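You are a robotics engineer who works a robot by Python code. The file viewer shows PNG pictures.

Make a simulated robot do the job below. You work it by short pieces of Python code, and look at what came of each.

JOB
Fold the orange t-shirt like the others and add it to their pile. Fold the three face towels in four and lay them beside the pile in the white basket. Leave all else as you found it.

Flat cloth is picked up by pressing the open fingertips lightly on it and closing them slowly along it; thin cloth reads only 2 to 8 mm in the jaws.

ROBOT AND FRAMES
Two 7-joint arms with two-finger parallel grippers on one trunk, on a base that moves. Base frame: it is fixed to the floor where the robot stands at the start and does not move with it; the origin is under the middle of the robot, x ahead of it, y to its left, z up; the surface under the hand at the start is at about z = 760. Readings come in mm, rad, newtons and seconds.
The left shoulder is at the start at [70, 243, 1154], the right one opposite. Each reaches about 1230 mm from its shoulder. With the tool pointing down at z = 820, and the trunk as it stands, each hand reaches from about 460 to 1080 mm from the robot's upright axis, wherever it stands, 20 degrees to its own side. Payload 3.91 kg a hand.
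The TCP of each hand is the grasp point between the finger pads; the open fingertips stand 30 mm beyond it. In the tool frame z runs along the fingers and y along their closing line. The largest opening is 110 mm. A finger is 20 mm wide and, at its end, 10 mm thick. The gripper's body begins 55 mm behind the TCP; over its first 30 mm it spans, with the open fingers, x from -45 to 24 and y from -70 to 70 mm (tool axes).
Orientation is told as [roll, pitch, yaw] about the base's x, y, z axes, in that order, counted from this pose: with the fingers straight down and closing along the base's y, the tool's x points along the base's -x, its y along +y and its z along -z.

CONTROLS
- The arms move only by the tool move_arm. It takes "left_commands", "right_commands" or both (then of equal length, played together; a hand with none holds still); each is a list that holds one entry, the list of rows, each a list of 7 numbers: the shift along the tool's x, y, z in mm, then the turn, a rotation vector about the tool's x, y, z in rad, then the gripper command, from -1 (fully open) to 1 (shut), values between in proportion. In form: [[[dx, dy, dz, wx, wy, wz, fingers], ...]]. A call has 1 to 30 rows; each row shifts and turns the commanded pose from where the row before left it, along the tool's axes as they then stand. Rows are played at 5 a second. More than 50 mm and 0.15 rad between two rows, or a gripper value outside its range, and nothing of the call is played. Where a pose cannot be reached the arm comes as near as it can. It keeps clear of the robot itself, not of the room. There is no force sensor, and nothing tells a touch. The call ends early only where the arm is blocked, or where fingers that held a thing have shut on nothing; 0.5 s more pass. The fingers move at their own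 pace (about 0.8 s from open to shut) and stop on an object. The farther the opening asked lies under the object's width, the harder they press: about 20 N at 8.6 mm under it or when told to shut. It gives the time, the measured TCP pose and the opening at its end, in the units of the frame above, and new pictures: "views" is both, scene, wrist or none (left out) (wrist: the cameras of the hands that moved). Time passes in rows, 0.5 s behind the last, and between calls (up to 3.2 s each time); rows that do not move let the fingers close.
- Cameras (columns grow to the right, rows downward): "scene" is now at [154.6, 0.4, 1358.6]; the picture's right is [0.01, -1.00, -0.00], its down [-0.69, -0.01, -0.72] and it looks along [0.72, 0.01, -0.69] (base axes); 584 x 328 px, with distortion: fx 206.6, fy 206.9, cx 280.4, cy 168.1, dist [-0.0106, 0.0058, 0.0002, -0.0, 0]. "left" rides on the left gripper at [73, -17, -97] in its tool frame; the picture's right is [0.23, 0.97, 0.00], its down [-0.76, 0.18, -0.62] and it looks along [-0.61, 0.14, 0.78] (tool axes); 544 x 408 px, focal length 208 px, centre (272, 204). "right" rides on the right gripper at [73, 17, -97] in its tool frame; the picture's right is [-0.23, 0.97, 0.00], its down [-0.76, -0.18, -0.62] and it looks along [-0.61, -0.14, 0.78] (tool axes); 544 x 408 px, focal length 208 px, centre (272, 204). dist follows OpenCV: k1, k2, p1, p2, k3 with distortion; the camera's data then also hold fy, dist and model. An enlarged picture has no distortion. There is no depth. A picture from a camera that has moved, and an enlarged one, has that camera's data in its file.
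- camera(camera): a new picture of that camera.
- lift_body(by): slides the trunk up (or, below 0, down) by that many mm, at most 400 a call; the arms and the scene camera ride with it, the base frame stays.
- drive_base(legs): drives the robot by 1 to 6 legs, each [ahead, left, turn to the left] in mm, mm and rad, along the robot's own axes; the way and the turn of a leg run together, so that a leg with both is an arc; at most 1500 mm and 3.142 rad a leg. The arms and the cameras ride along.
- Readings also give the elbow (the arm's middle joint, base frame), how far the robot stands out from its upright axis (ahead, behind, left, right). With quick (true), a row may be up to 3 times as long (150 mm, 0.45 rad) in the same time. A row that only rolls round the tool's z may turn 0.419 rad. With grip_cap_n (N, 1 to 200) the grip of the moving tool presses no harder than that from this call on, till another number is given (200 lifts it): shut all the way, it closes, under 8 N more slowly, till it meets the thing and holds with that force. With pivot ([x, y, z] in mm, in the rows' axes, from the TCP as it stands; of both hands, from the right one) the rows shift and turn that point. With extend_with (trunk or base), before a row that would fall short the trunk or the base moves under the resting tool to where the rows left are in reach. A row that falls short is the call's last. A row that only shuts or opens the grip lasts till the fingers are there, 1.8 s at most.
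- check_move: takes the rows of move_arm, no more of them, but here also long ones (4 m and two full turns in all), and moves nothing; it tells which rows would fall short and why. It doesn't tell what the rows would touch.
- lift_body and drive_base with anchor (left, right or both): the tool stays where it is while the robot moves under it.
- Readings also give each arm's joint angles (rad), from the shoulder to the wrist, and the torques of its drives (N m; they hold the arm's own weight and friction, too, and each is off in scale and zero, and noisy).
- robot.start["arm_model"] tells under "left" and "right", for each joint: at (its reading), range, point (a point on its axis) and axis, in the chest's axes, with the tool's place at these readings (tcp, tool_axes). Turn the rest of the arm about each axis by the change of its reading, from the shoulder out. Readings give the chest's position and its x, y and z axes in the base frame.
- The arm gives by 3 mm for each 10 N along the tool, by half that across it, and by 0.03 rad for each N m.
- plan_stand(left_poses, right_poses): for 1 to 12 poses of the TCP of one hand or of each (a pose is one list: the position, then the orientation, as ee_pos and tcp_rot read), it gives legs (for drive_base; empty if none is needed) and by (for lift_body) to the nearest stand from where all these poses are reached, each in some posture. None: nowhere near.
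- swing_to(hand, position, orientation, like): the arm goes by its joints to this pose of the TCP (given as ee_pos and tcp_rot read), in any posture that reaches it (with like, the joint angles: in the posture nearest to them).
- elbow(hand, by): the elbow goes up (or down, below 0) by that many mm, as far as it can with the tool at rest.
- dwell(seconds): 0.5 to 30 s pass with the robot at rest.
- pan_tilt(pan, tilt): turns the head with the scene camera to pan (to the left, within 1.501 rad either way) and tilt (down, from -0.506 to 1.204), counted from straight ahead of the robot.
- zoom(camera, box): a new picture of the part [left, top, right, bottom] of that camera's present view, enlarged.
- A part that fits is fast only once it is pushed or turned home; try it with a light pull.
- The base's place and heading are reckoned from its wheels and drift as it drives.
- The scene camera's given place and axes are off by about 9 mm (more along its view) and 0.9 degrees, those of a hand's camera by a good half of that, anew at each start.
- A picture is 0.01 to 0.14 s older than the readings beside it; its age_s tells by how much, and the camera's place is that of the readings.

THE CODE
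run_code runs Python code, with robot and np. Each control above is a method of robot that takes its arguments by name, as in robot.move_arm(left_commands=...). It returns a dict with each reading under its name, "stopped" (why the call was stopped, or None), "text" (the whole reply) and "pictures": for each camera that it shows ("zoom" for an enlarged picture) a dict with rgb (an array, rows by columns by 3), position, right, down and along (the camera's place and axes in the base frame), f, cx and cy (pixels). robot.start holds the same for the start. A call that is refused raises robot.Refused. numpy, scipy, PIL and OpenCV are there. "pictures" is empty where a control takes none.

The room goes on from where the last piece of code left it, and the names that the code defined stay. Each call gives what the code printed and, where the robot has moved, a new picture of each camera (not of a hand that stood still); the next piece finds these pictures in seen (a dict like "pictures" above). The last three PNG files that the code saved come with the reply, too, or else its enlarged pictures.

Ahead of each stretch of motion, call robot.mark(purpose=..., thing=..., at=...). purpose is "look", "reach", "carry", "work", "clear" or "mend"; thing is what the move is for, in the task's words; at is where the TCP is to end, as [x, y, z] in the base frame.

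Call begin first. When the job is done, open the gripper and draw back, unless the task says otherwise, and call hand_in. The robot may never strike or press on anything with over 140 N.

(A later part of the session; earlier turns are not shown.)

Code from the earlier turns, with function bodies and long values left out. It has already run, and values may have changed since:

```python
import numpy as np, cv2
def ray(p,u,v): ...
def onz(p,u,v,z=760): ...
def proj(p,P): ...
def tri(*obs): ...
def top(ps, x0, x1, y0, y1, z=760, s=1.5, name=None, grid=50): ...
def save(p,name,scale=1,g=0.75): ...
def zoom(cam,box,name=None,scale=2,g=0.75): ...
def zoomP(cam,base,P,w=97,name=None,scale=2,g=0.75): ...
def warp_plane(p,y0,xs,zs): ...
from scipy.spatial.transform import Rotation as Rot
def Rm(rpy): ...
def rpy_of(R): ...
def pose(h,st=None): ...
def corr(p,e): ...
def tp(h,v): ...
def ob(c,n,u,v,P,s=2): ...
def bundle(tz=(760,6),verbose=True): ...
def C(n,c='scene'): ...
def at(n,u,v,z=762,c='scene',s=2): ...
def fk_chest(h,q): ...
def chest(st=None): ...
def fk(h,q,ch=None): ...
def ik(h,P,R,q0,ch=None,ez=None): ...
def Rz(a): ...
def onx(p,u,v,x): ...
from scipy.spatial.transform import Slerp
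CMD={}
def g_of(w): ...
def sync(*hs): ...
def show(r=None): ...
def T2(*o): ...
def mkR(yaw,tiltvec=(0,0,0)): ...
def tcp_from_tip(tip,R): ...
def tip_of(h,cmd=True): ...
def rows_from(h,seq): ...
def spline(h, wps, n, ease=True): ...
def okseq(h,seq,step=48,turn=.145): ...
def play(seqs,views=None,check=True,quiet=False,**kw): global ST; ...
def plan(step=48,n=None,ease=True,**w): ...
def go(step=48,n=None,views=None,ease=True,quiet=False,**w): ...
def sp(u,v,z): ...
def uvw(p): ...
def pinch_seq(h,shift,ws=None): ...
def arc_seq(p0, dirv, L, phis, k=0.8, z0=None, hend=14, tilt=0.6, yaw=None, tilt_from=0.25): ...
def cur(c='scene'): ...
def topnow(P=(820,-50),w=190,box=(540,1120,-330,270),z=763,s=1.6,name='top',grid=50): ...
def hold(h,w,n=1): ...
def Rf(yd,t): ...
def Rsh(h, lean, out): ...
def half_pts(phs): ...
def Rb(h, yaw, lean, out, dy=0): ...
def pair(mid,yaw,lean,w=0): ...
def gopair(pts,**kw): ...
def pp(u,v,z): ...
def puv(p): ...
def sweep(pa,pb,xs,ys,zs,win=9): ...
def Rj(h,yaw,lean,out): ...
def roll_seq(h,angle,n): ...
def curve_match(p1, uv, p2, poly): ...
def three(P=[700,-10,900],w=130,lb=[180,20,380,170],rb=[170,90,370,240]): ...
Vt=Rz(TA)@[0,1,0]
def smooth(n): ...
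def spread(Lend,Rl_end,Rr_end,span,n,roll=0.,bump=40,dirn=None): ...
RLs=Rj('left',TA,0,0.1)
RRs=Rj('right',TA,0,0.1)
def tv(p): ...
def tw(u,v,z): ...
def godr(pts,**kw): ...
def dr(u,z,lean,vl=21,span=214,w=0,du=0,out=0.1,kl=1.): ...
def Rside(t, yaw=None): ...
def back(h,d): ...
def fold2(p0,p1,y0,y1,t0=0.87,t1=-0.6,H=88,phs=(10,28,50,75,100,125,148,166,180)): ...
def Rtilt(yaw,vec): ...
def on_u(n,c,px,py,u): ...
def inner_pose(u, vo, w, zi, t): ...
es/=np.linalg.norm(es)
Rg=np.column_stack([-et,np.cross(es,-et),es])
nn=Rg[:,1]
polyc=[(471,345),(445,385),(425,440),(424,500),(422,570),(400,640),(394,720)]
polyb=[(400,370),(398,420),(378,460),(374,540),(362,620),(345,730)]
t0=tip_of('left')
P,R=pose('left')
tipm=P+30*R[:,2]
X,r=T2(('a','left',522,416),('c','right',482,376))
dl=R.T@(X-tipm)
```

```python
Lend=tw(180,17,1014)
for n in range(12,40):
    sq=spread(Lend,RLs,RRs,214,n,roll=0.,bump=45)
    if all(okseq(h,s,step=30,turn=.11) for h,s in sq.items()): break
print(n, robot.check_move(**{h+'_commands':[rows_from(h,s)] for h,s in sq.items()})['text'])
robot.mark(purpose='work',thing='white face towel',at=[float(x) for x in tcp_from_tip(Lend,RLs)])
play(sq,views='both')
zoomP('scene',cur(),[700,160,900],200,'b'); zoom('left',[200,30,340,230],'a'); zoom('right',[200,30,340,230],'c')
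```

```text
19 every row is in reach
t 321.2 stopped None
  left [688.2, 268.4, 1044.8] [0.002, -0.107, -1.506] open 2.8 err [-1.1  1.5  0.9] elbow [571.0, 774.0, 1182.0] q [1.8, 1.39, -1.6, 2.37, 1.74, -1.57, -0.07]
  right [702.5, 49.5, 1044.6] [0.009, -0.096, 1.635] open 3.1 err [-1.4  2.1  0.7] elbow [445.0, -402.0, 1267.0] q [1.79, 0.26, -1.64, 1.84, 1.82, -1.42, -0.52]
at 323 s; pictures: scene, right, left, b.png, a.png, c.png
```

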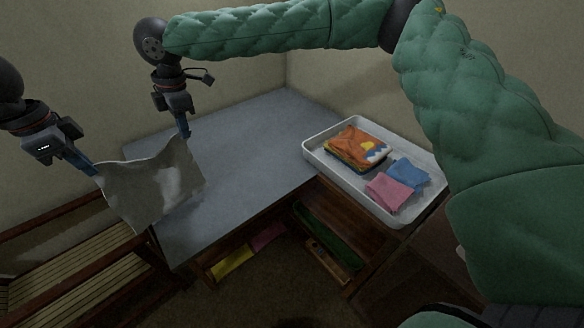

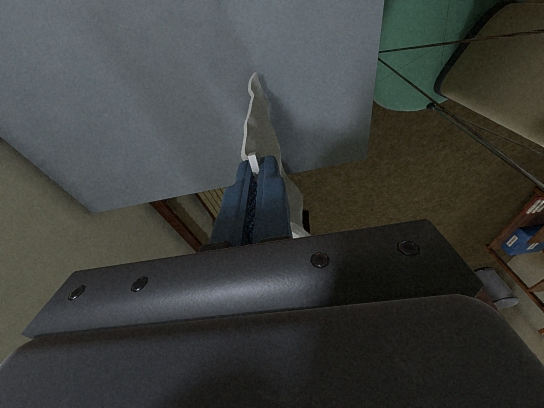

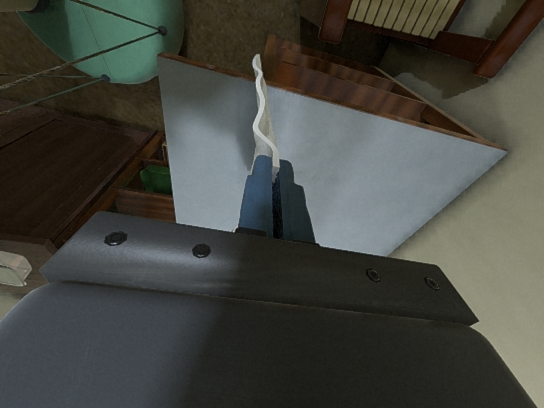

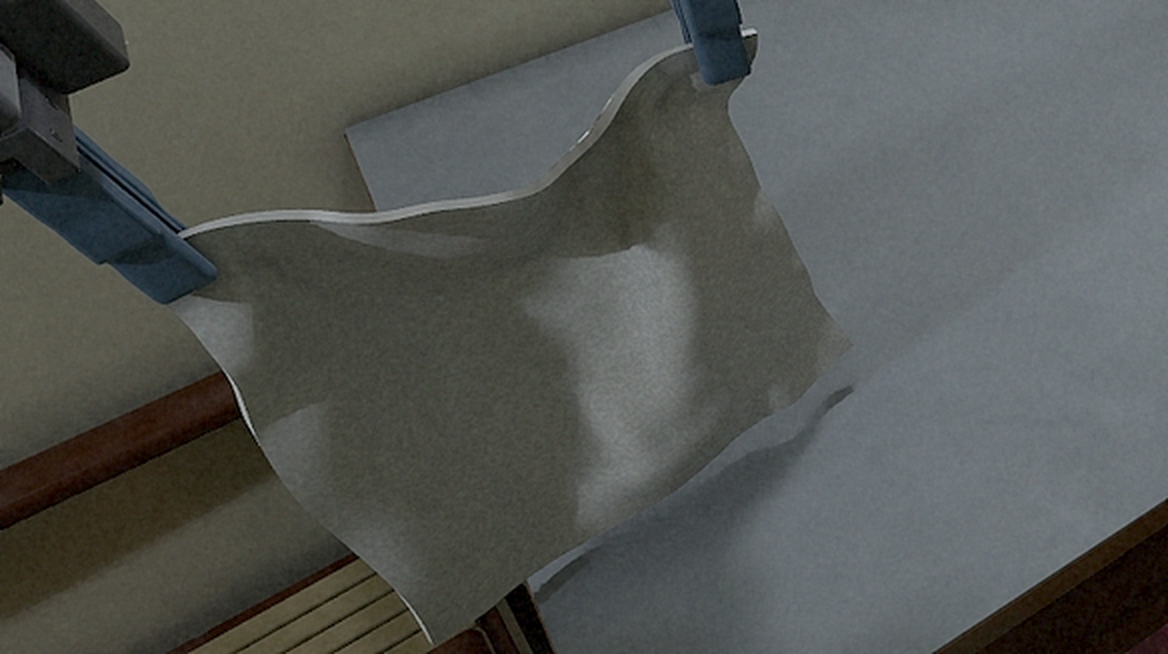

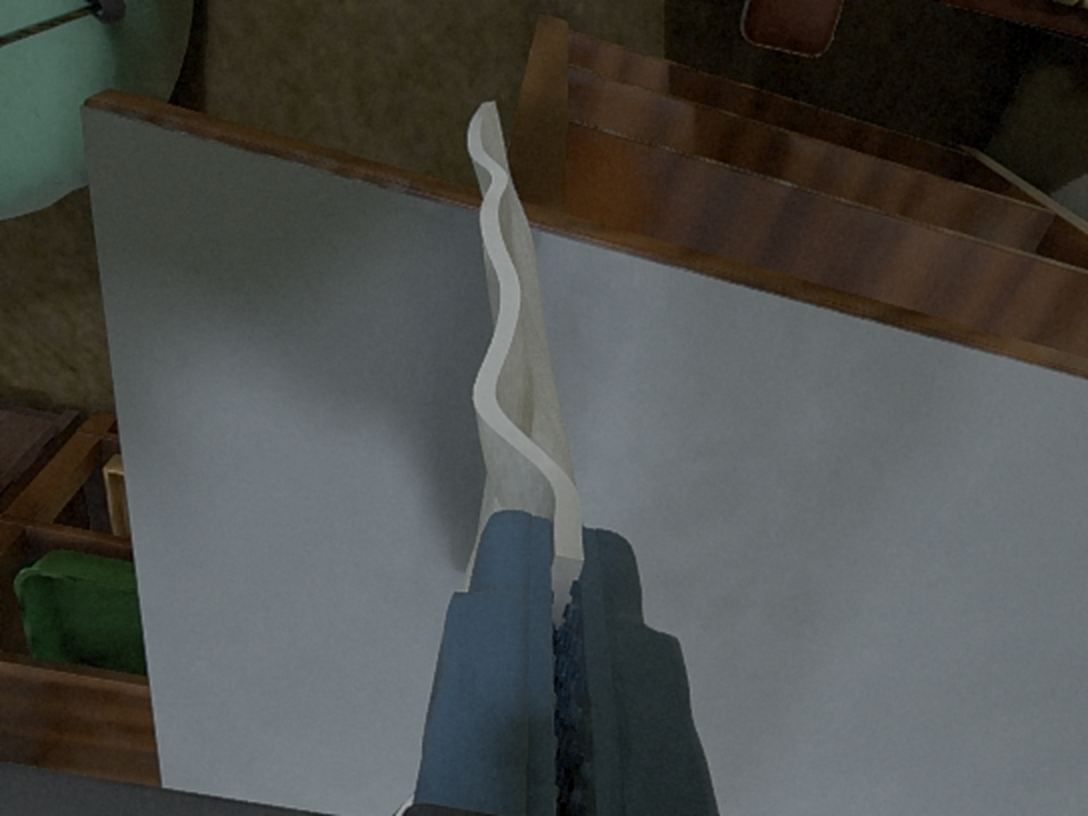

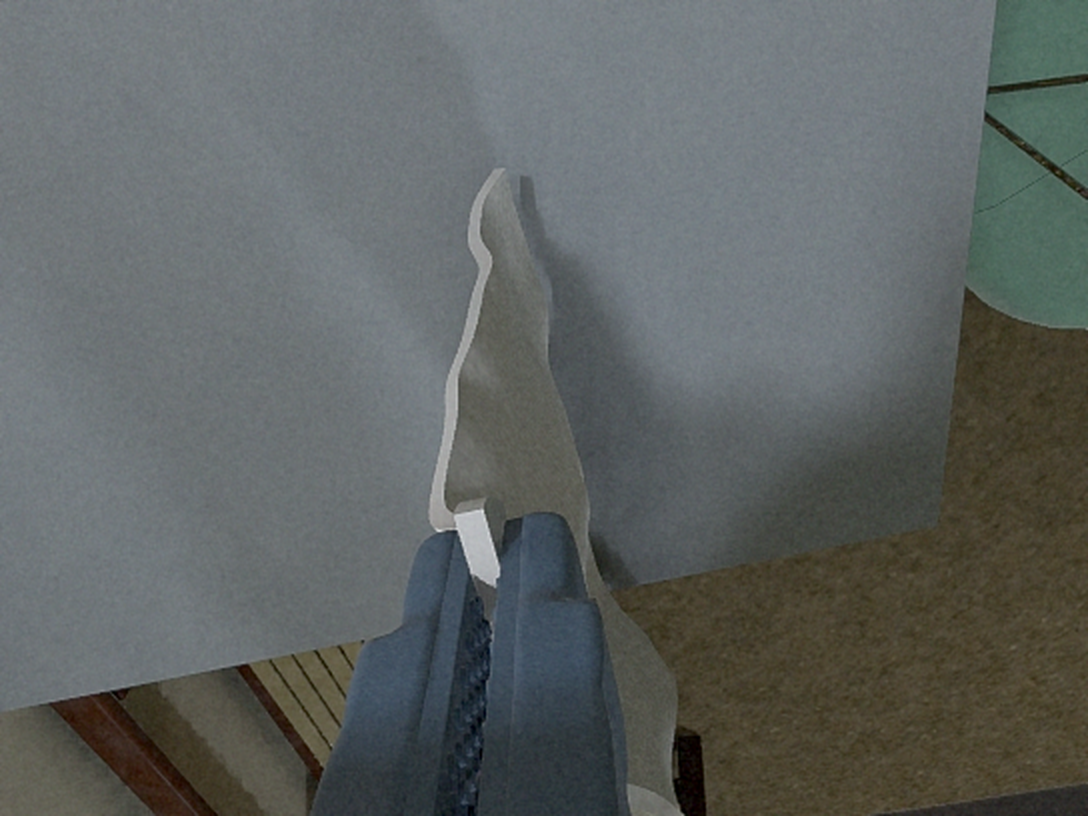

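```python
Xl,r=T2(('b','scene',432,645),('a','left',490,101)); print(tv(Xl),r)
Xr,r=T2(('b','scene',852,346),('c','right',501,169)); print(tv(Xr),r, np.linalg.norm(Xl-Xr))
X,r=T2(('b','scene',757,32),('c','right',486,510)); print('top right',tv(X),r)
print(tv(tip_of('left')),tv(tip_of('right')))
```

```text
[147.2  43.4 786.5] [0.1, 0.1]
[ 177.6 -206.9  804.8] [4.3, 4.3] 252.7914725711853
top right [ 174.2 -215.5 1029.3] [0.5, 0.5]
[ 180.   17. 1014.] [ 180. -197. 1014.]
at 323 s; pictures: none, as the robot has not moved
```

```python
robot.mark(purpose='work',thing='white face towel',at=[float(x) for x in tw(368,12,910)])
godr([dict(u=u,z=z,lean=l,vl=12,span=218) for u,z,l in [(220,993,.08),(280,960,.2),(335,915,.25),(368,880,.1)]],step=30,views='both')
zoomP('scene',cur(),tw(235,-90,770),150,'b'); zoom('left',[100,10,360,205],'a'); zoom('right',[200,10,460,205],'c')
```

```text
t 326.6 stopped None
  left [878.9, 275.4, 909.7] [-0.105, -0.101, -1.496] open 2.8 err [-1.3  0.9 -0. ] elbow [627.0, 722.0, 1158.0] q [1.62, 1.25, -1.72, 1.92, 1.68, -1.41, -0.42]
  right [893.3, 51.9, 910.2] [0.106, -0.098, 1.63] open 3.1 err [-1.7  0.8  0.5] elbow [523.0, -286.0, 1174.0] q [1.62, 0.01, -1.74, 1.24, 1.81, -1.44, -0.88]
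at 327 s; pictures: scene, right, left, b.png, a.png, c.png
```

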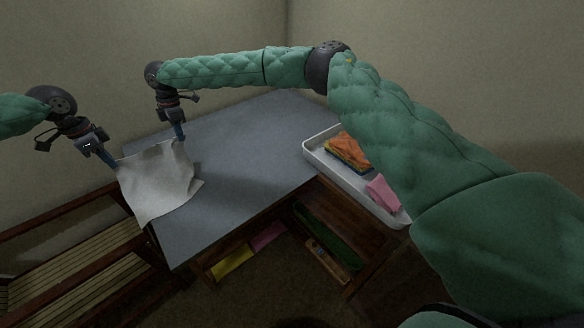

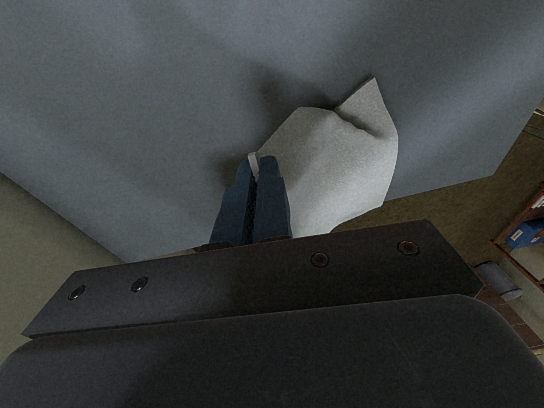

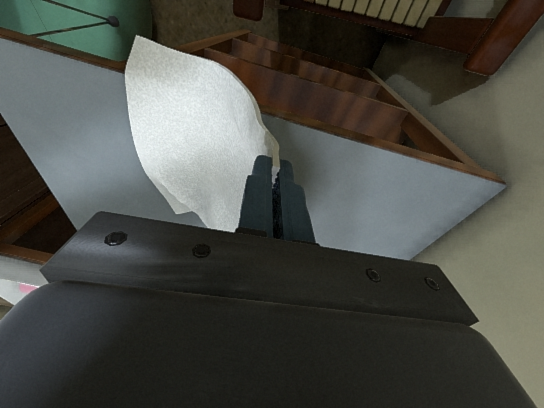

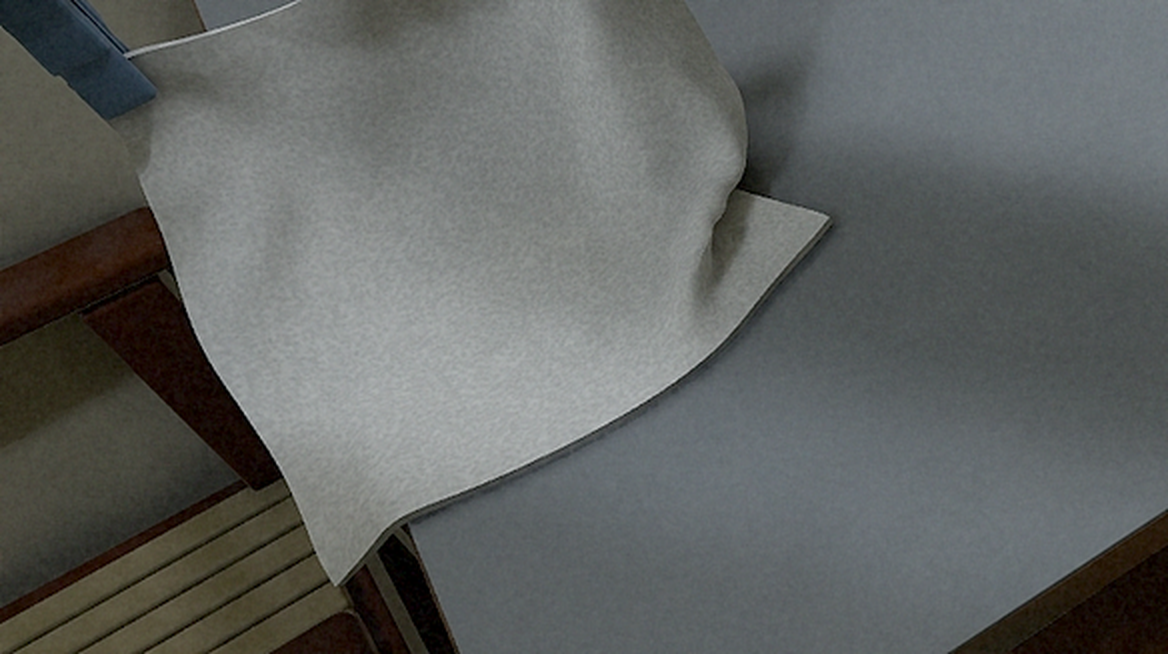

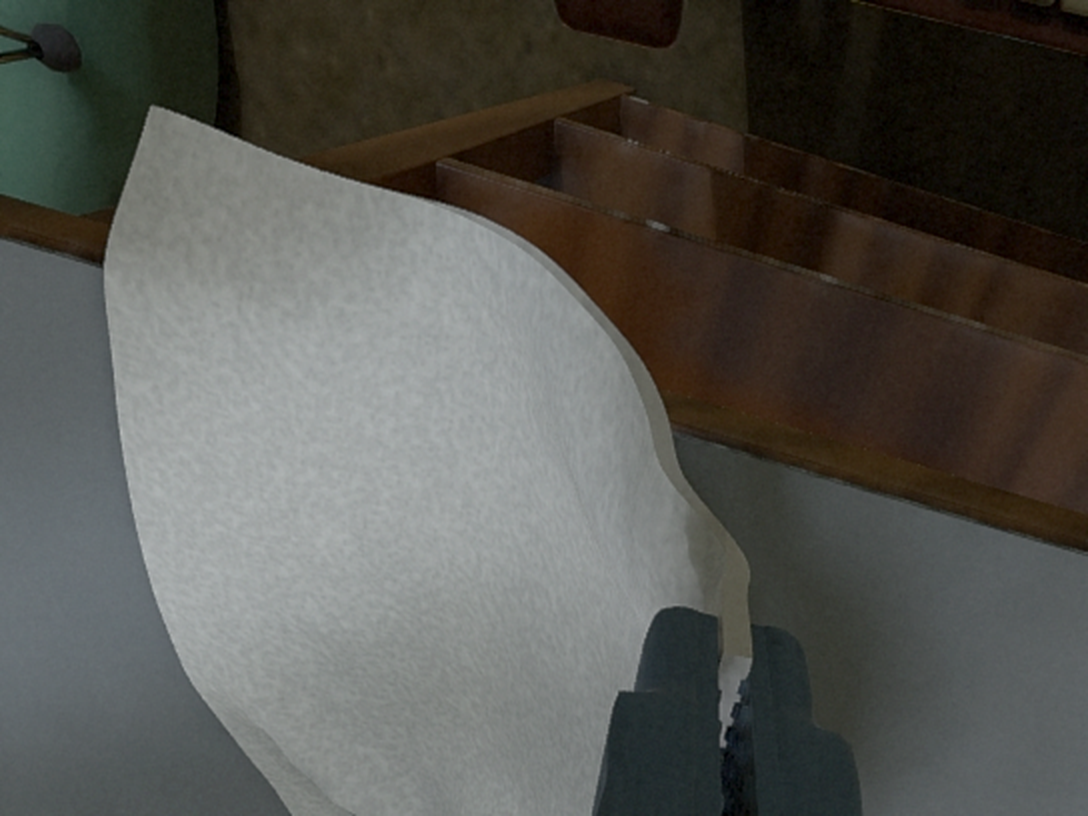

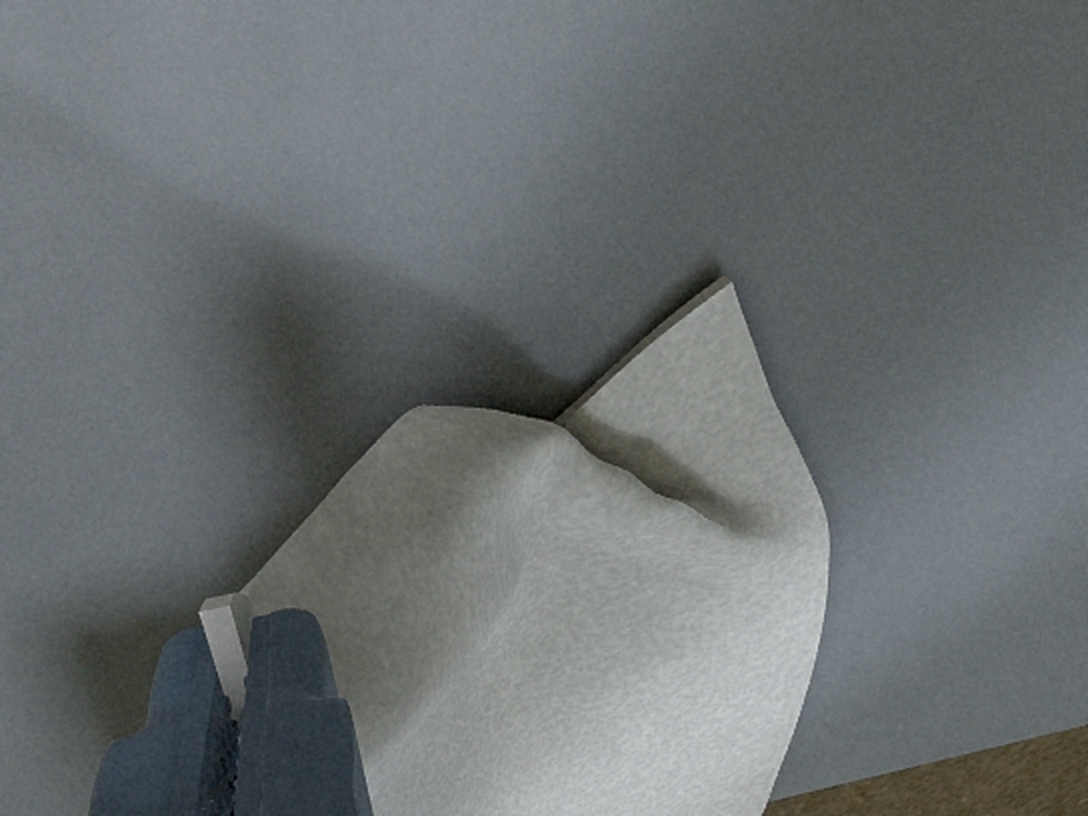

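```python
robot.mark(purpose='work',thing='white face towel',at=[float(x) for x in tw(445,12,910)])
godr([dict(u=u,z=z,lean=l,vl=12,span=219) for u,z,l in [(395,902,.18),(428,900,.2),(446,881,.1)]],step=22,views='both')
zoomP('scene',cur(),tw(305,-90,770),140,'b'); zoom('left',[100,10,360,205],'a'); zoom('right',[200,10,460,205],'c')
```

```text
t 328.6 stopped None
  left [956.8, 280.3, 910.4] [-0.103, -0.101, -1.496] open 2.8 err [-1.2  0.6 -0.3] elbow [653.0, 691.0, 1162.0] q [1.63, 1.18, -1.73, 1.72, 1.71, -1.42, -0.54]
  right [971.4, 55.7, 910.4] [0.101, -0.094, 1.632] open 3.1 err [-1.5  0.5 -0.3] elbow [548.0, -211.0, 1162.0] q [1.6, -0.14, -1.73, 0.92, 1.82, -1.49, -1.05]
at 329 s; pictures: scene, right, left, b.png, a.png, c.png
```

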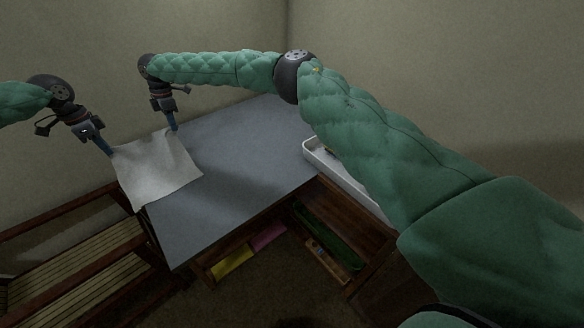

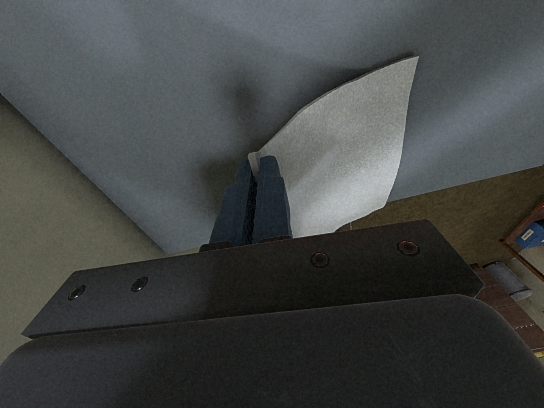

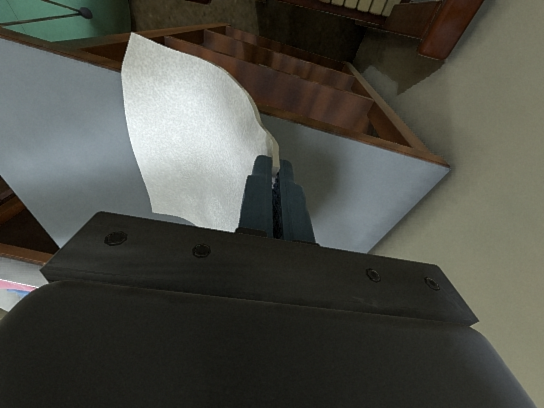

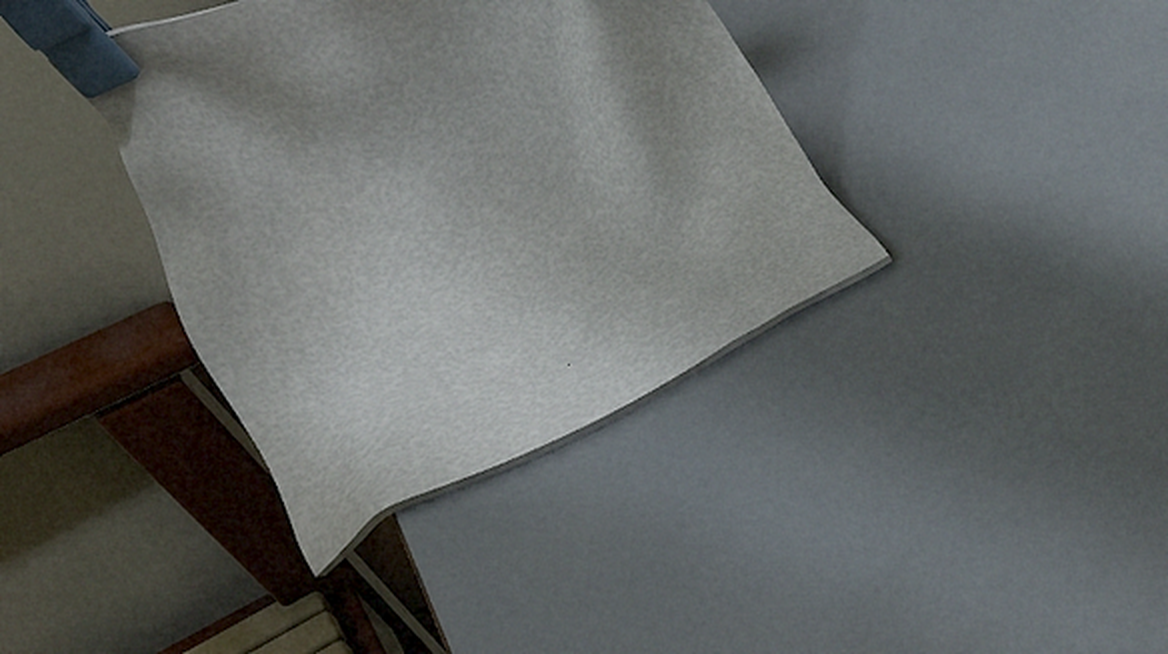

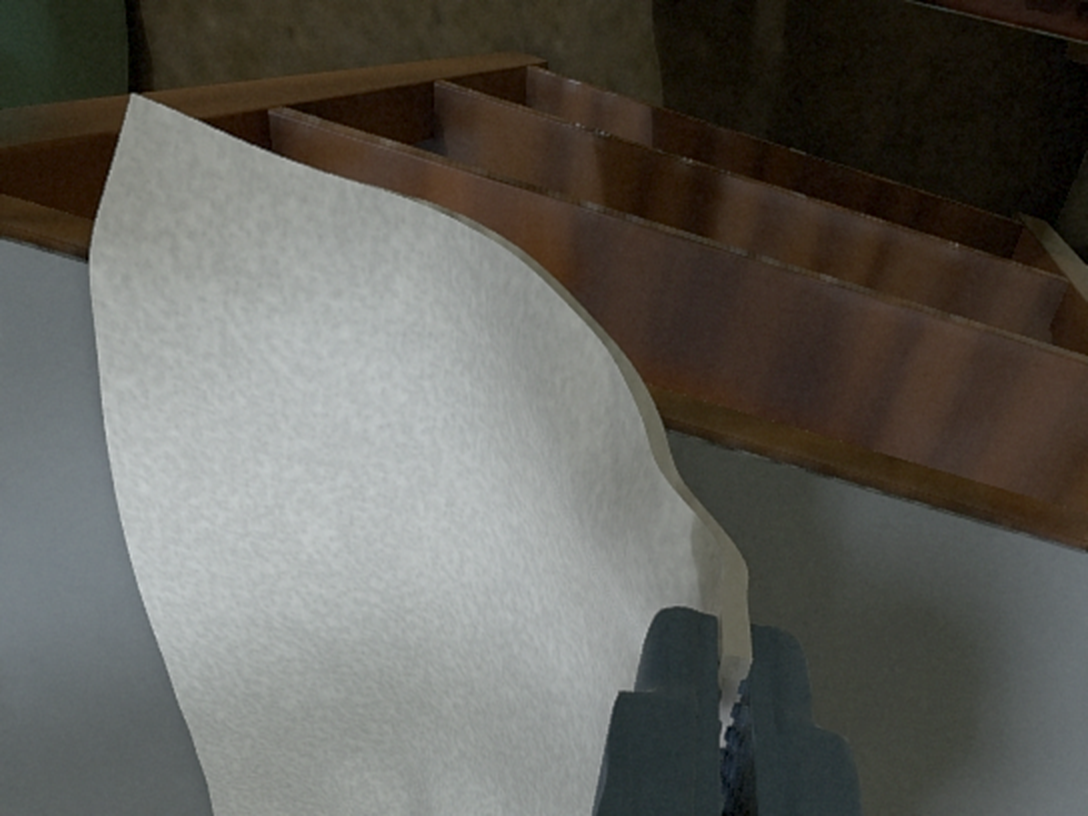

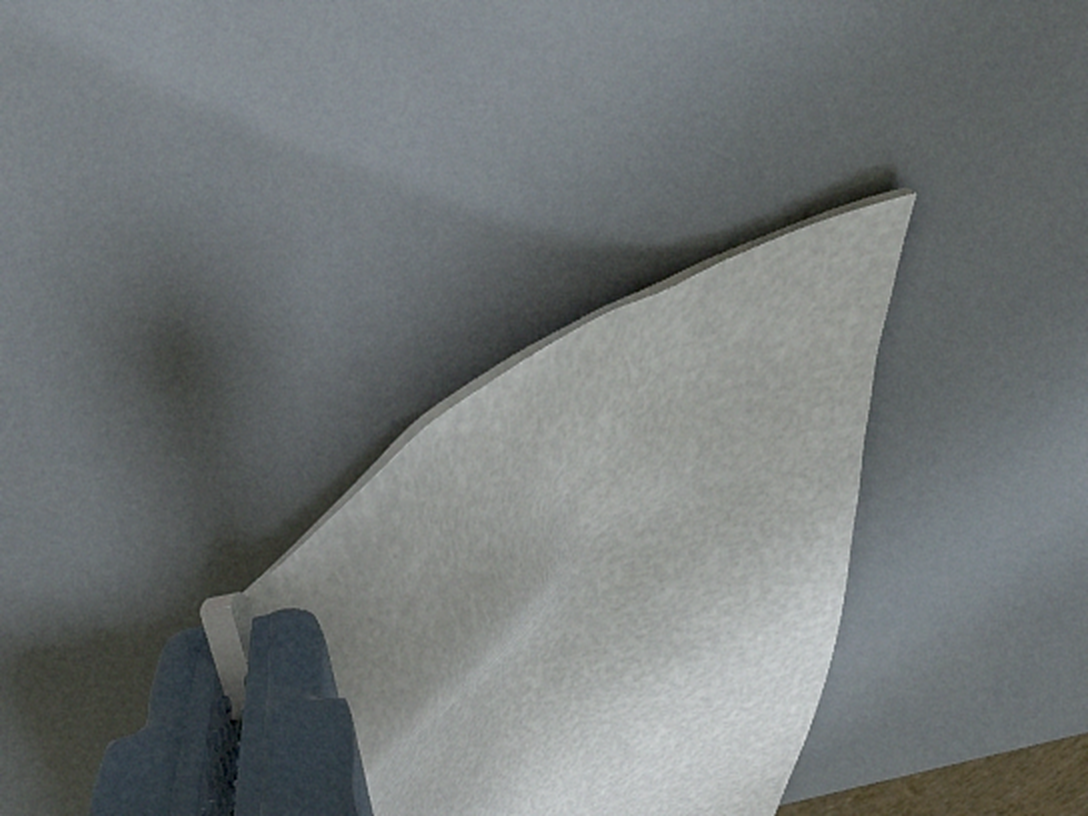

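```python
Xl,r=T2(('b','scene',316,575),('a','left',132,94)); print(tv(Xl),r)
Xr,r=T2(('b','scene',889,256),('c','right',915,194)); print(tv(Xr),r, np.linalg.norm(Xl-Xr))
print([tv(at('b',*uv,764)) for uv in [(400,502),(500,463),(600,417),(700,361),(800,303)]])
print([tv(at('c',*uv,764,'right')) for uv in [(800,232),(700,275),(660,292)]])
print([tv(at('a',*uv,764,'left')) for uv in [(250,143),(350,183),(420,200)]])
```

```text
[271.8  38.9 743. ] [1.0, 1.0]
[ 267.2 -215.7  767.2] [0.5, 0.5] 255.79226216611485
[array([267.4,  -2.6, 764. ]), array([262. , -40.6, 764. ]), array([260.1, -81.1, 764. ]), array([ 263.6, -125.5,  764. ]), array([ 268.4, -173.2,  764. ])]
[array([ 292.5, -213. ,  764. ]), array([ 316.8, -209.6,  764. ]), array([ 326.7, -208.2,  764. ])]
[array([311.8,  41.9, 764. ]), array([334.9,  40. , 764. ]), array([351.5,  40.8, 764. ])]
at 329 s; pictures: none, as the robot has not moved
```

```python
robot.mark(purpose='work',thing='white face towel',at=[float(x) for x in tw(277,27,803)])
godr([dict(u=u,z=z,lean=l,vl=vl,span=sp,du=du,kl=.65) for u,z,l,vl,sp,du in [(410,874,-.12,15,219,0),(362,850,-.38,20,220,1),(322,812,-.58,24,221,2),(301,785,-.65,26,222,3),(290,776,-.68,26,222,3)]],step=26,views='both')
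zoomP('scene',cur(),tw(330,-90,780),140,'b'); zoom('left',[140,60,400,255],'a'); zoom('right',[140,60,400,255],'c')
```

```text
t 332.6 stopped None
  left [785.5, 283.3, 803.7] [0.442, -0.096, -1.546] open 2.8 err [-1.7  0.9  0.7] elbow [584.0, 763.0, 1129.0] q [1.47, 1.36, -1.86, 2.28, 0.82, -1.18, 0.04]
  right [791.4, 54.2, 799.3] [-0.677, -0.075, 1.698] open 3.1 err [-1.9 -0.1  0.1] elbow [463.0, -396.0, 1127.0] q [1.54, 0.24, -1.93, 1.85, 0.72, -0.94, -0.12]
at 333 s; pictures: scene, right, left, b.png, a.png, c.png
```

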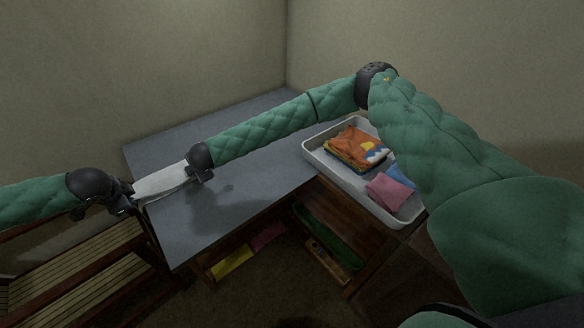

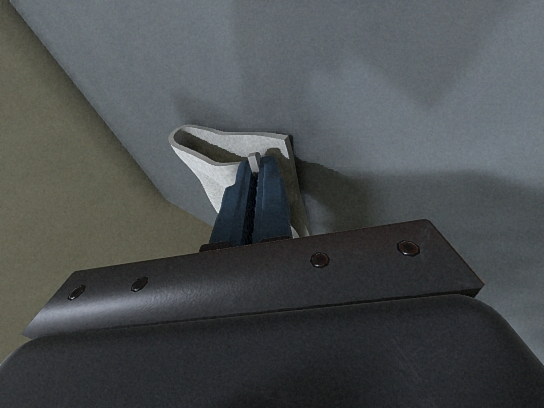

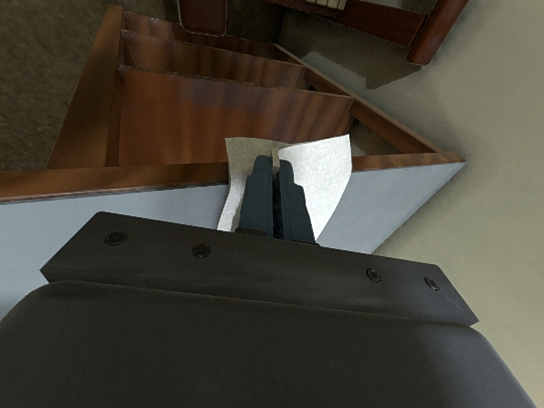

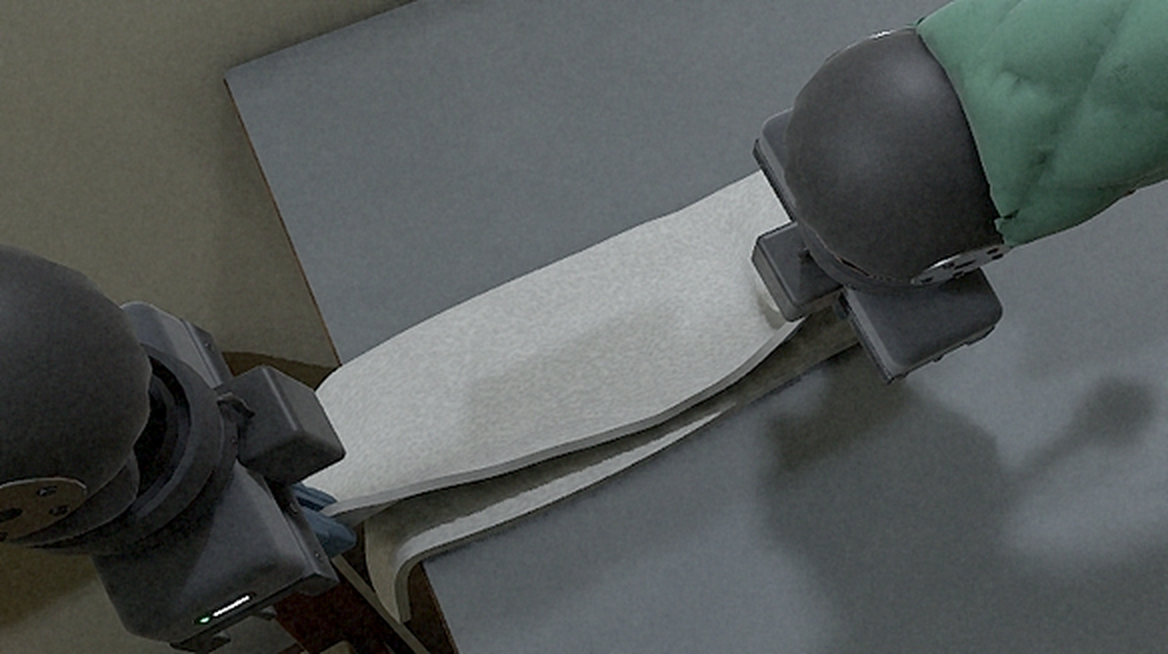

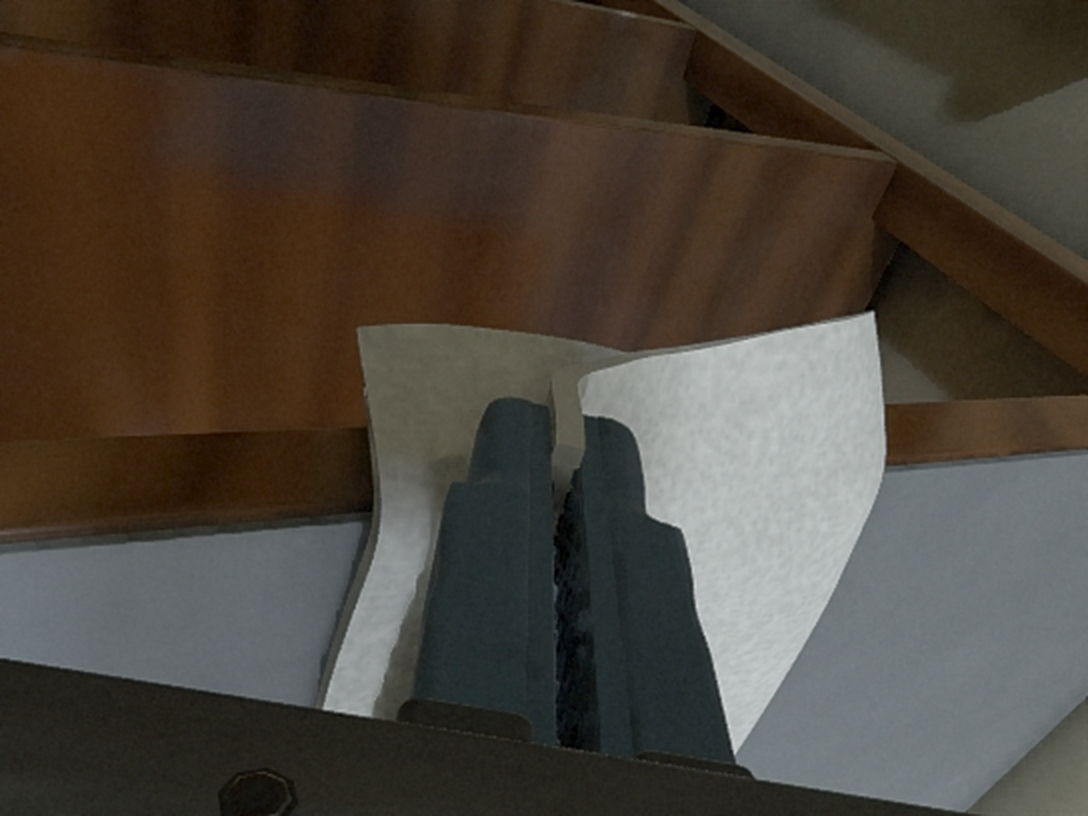

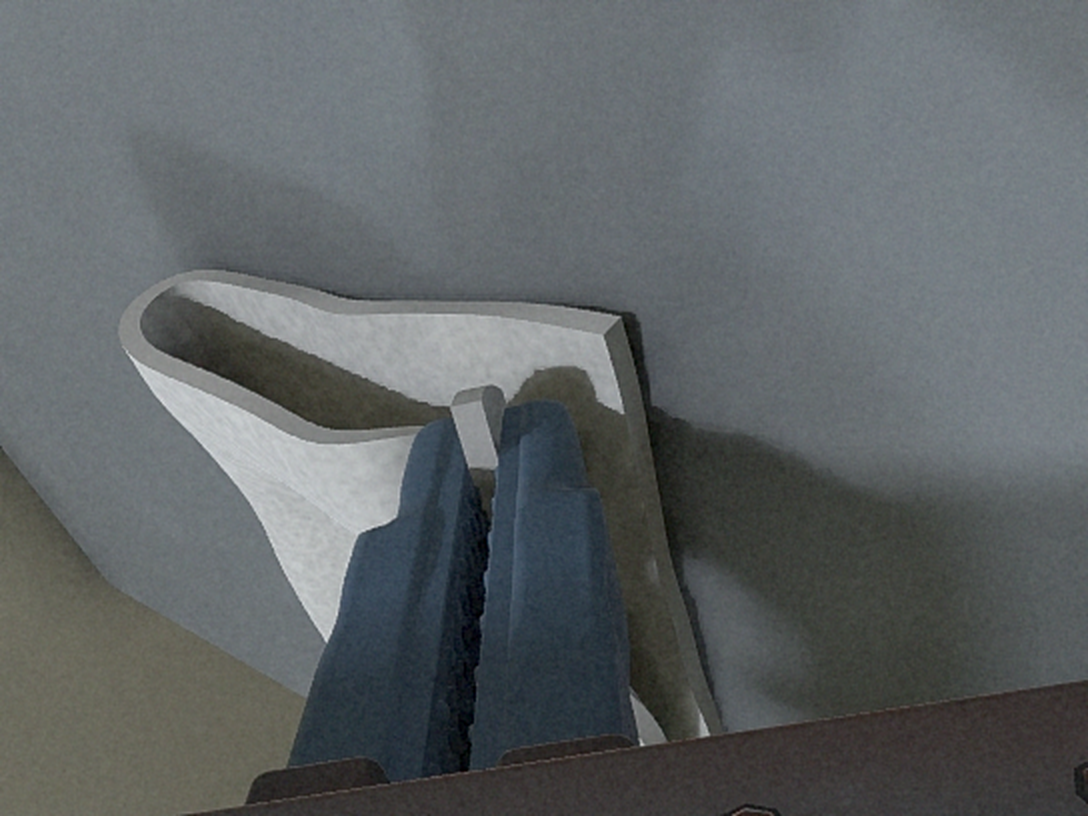

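```python
for z in (772,780): print('top',z,[tv(at('b',*uv,z)) for uv in [(420,483),(520,460),(620,430),(700,396),(760,354)]])
print('bot',[tv(at('b',*uv,764)) for uv in [(430,551),(520,512),(620,467),(720,413),(830,353)]])
print('nose',[tv(at('b',*uv,772)) for uv in [(345,365),(450,308),(560,260),(660,217),(755,174)]])
print('R nose',tv(at('c',122,335,775,'right')),'bottom edge',[tv(at('c',*uv,764,'right')) for uv in [(200,282),(350,313),(500,317),(604,333)]],'top edge',[tv(at('c',*uv,772,'right')) for uv in [(200,392),(320,442),(410,436)]])
print('L',[tv(at('a',*uv,764,'left')) for uv in [(380,510),(325,705)]],[tv(at('a',*uv,770,'left')) for uv in [(885,465),(820,610),(740,745)]])
```

```text
top 772 [array([296.8, -10.9, 772. ]), array([283.1, -47.4, 772. ]), array([272.9, -85.9, 772. ]), array([ 270.1, -119.5,  772. ]), array([ 277.3, -149.1,  772. ])]
top 780 [array([288.3, -12.3, 780. ]), array([274.8, -48.3, 780. ]), array([264.8, -86.3, 780. ]), array([ 262. , -119.5,  780. ]), array([ 269. , -148.7,  780. ])]
bot [array([266.2,  -3.6, 764. ]), array([263.3, -38.3, 764. ]), array([260.9, -78.9, 764. ]), array([ 263.3, -123. ,  764. ]), array([ 266.4, -174.6,  764. ])]
nose [array([386.1,  -1.7, 772. ]), array([393. , -47.8, 772. ]), array([392.8, -96.7, 772. ]), array([ 392.2, -143.4,  772. ]), array([ 392.9, -190.5,  772. ])]
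R nose [ 401.7 -201.8  775. ] bottom edge [array([ 375.5, -212. ,  764. ]), array([ 326.6, -210.9,  764. ]), array([ 288.3, -215. ,  764. ]), array([ 268.2, -215.1,  764. ])] top edge [array([ 385.8, -187.7,  772. ]), array([ 343.7, -183.6,  772. ]), array([ 311.6, -192.6,  772. ])]
L [array([266.9,  10.7, 764. ]), array([260.2, -43.4, 764. ])] [array([380.5,  16.4, 770. ]), array([390.2, -32.9, 770. ]), array([393.7, -96.5, 770. ])]
at 333 s; pictures: none, as the robot has not moved
```

```python
robot.mark(purpose='clear',thing='white face towel',at=[float(x) for x in tw(240,26,850)])
play({'left':hold('left',18,2),'right':hold('right',18,2)},quiet=True)
Rl=CMD['left'][1]; Rr=CMD['right'][1]
sl=Slerp([0,1],Rot.from_matrix(np.array([Rl,Rside(0.87)])))
sr=Slerp([0,1],Rot.from_matrix(np.array([Rr,Rside(0.2)])))
robot.mark(purpose='reach',thing='white face towel',at=[float(x) for x in tcp_from_tip(tw(328,80,768),Rside(0.87))])
go(left=[(back('left',22),Rl,18),(back('left',48)+Vt*8,sl(0.08).as_matrix(),26),(tw(296,74,816),sl(0.5).as_matrix(),52),(tw(328,80,768),Rside(0.87),76)],
   right=[(back('right',22),Rr,18),(back('right',50),sr(0.06).as_matrix(),22),(tw(255,-350,870),sr(0.5).as_matrix(),32),(tw(280,-520,890),Rside(0.2),38)],views='both')
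zoomP('scene',cur(),tw(325,-80,770),135,'b'); zoom('left',[130,0,390,195],'a')
```

```text
t 337.6 stopped None
  left [830.0, 360.4, 787.2] [-0.873, 0.002, 0.068] open 75.6 err [-1.5  1.  -0.1] elbow [496.0, 826.0, 1137.0] q [1.38, 1.56, -1.86, 1.95, 2.34, -0.58, 0.26]
  right [822.2, -258.9, 920.4] [-0.201, 0.003, 0.071] open 37.0 err [-2.3  0.5  1. ] elbow [387.0, -483.0, 1166.0] q [1.6, 0.45, -1.69, 1.53, 1.43, -1.57, 0.57]
at 338 s; pictures: scene, right, left, b.png, a.png
```

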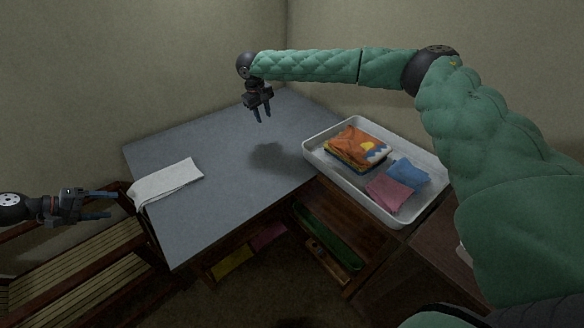

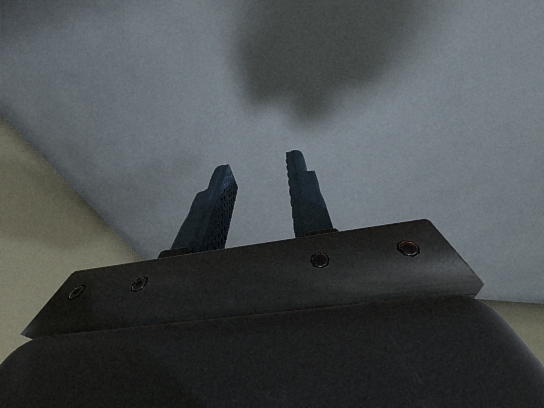

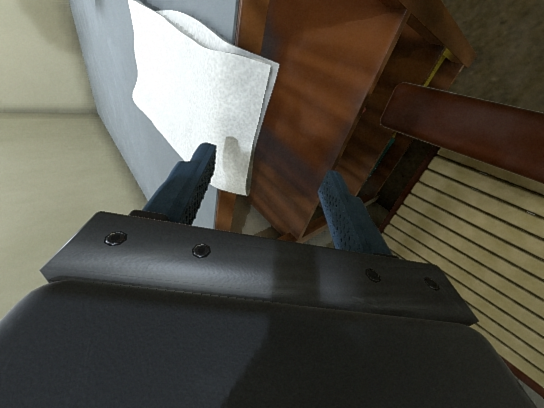

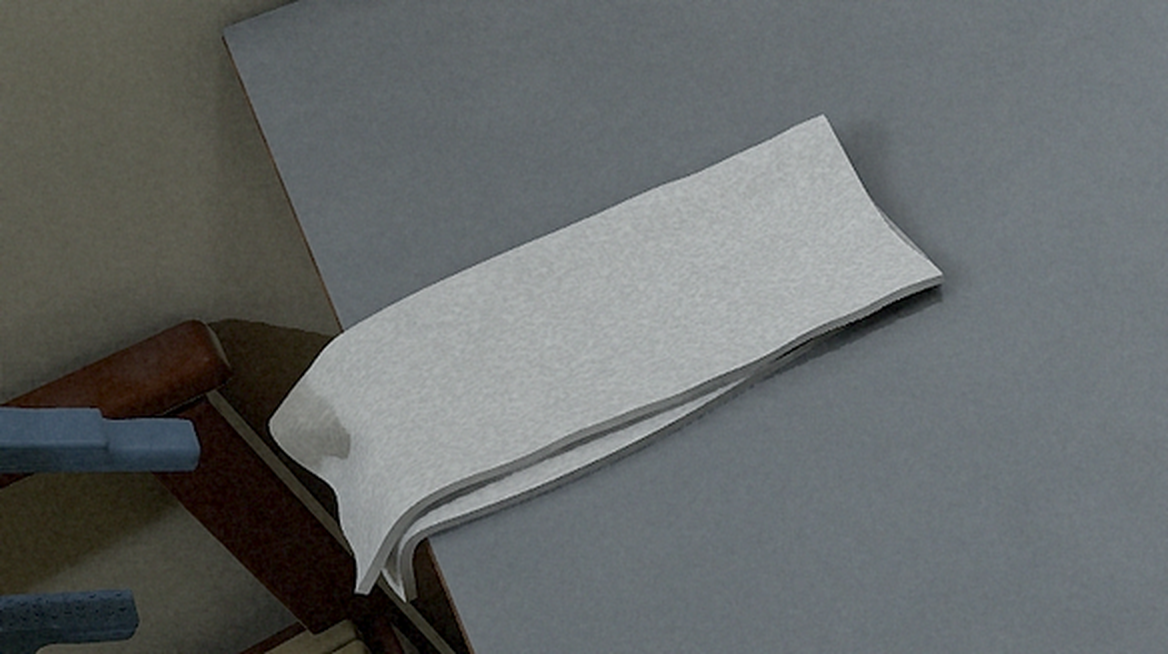

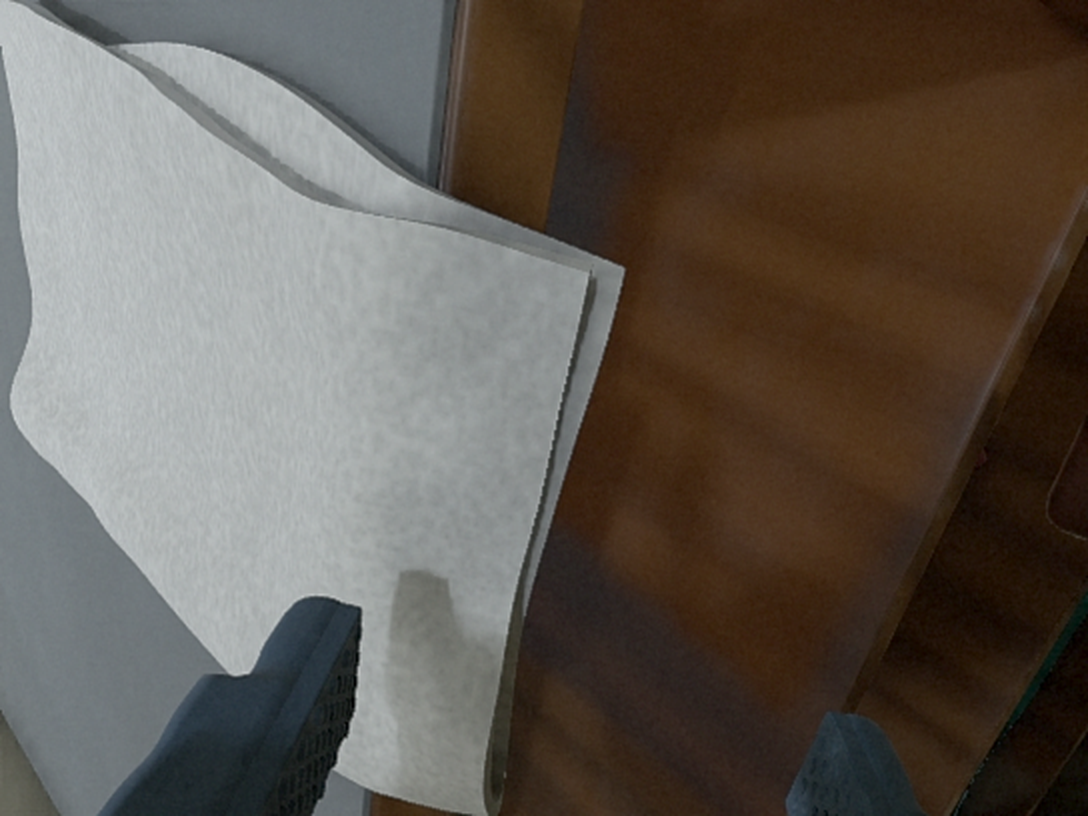

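```python
X,r=T2(('b','scene',357,593),('a','left',589,270)); print('near top',tv(X),r)
X,r=T2(('b','scene',405,601),('a','left',625,268)); print('near bottom',tv(X),r)
X,r=T2(('b','scene',269,428),('a','left',488,812)); print('far',tv(X),r)
print('right end',tv(at('b',824,115,780)),tv(at('b',942,275,771)),tv(at('b',890,222,768)))
print('nose',[tv(at('b',*uv,772)) for uv in [(345,331),(450,275),(600,213),(750,150)]])
print('near',[tv(at('b',*uv,770)) for uv in [(440,488),(580,432),(700,383),(850,313)]],[tv(at('b',*uv,764)) for uv in [(440,525),(580,465),(700,407)]])
for py,px in [(520,546),(600,527),(700,510)]:
    print([on_u('a','left',px,py,u) for u in (300,315,330,345)])
for uv in [(345,535),(335,492),(305,468)]:
    o,d=ray(C('b'),uv[0]/2,uv[1]/2); print([tv(o+d*(z-o[2])/d[2]) for z in (730,740,750)])
```

```text
near top [271.7  33.2 745.1] [0.0, 0.0]
near bottom [271.6  23.1 728.1] [0.3, 0.3]
far [380.3  42.1 749.7] [1.7, 1.7]
right end [ 381.9 -213.6  780. ] [ 259.9 -216.1  771. ] [ 308.3 -211.7  768. ]
nose [array([388.6,  -1.1, 772. ]), array([394.7, -45.3, 772. ]), array([ 392.1, -109.3,  772. ]), array([ 390.1, -178.1,  772. ])]
near [array([278.8, -10.8, 770. ]), array([272.4, -63.3, 770. ]), array([ 267.1, -110.8,  770. ]), array([ 265. , -175.6,  770. ])] [array([266.2,  -5. , 764. ]), array([261.4, -57.5, 764. ]), array([ 260.4, -106.3,  764. ])]
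[array([300. ,  67.8, 773.8]), array([315. ,  33. , 743.3]), array([330. ,  -1.8, 712.9]), array([345. , -36.7, 682.5])]
[array([300. ,  90.9, 794.3]), array([315.,  64., 771.]), array([330. ,  37.1, 747.7]), array([345. ,  10.2, 724.3])]
[array([300. , 110.2, 810.7]), array([315. ,  89.9, 793. ]), array([330. ,  69.7, 775.3]), array([345. ,  49.5, 757.6])]
[array([319.6,  34.1, 730. ]), array([309.3,  31.6, 740. ]), array([299. ,  29.2, 750. ])]
[array([345.8,  32.2, 730. ]), array([335. ,  29.8, 740. ]), array([324.3,  27.4, 750. ])]
[array([367.3,  39.4, 730. ]), array([356.3,  36.9, 740. ]), array([345.2,  34.4, 750. ])]
at 338 s; pictures: none, as the robot has not moved
```

```python
R=Rside(0.87)
robot.mark(purpose='reach',thing='white face towel',at=[float(x) for x in tcp_from_tip(tw(329,8.5,763),R)])
go(left=[(tw(329,46,750),R,76),(tw(329,16,747),R,76),(tw(329,-10,748),R,76)],step=24,quiet=True)
sq=[(tcp_from_tip(tw(329,v,z),R),R,w) for v,z,w in [(-6.5,750.5,62),(-3,754.5,50),(0.5,758,40),(3.5,761,30),(6.3,762.5,21),(8.5,763,13),(8.5,763,0),(8.5,763,0)]]
play({'left':sq},views='both')
zoomP('scene',cur(),tw(325,-70,770),135,'b'); zoom('left',[140,40,400,235],'a')
```

```text
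t 341.0 stopped None
  left [835.6, 289.1, 783.0] [-0.873, 0.0, 0.068] open 7.8 err [-1.6  0.9  0.7] elbow [544.0, 795.0, 1127.0] q [1.43, 1.45, -1.9, 1.96, 2.23, -0.49, 0.42]
  right [822.7, -259.1, 920.3] [-0.202, 0.003, 0.071] open 37.0 err [-1.8  0.3  0.9] elbow [387.0, -483.0, 1166.0] q [1.6, 0.45, -1.69, 1.53, 1.43, -1.57, 0.57]
at 341 s; pictures: scene, left, b.png, a.png
```

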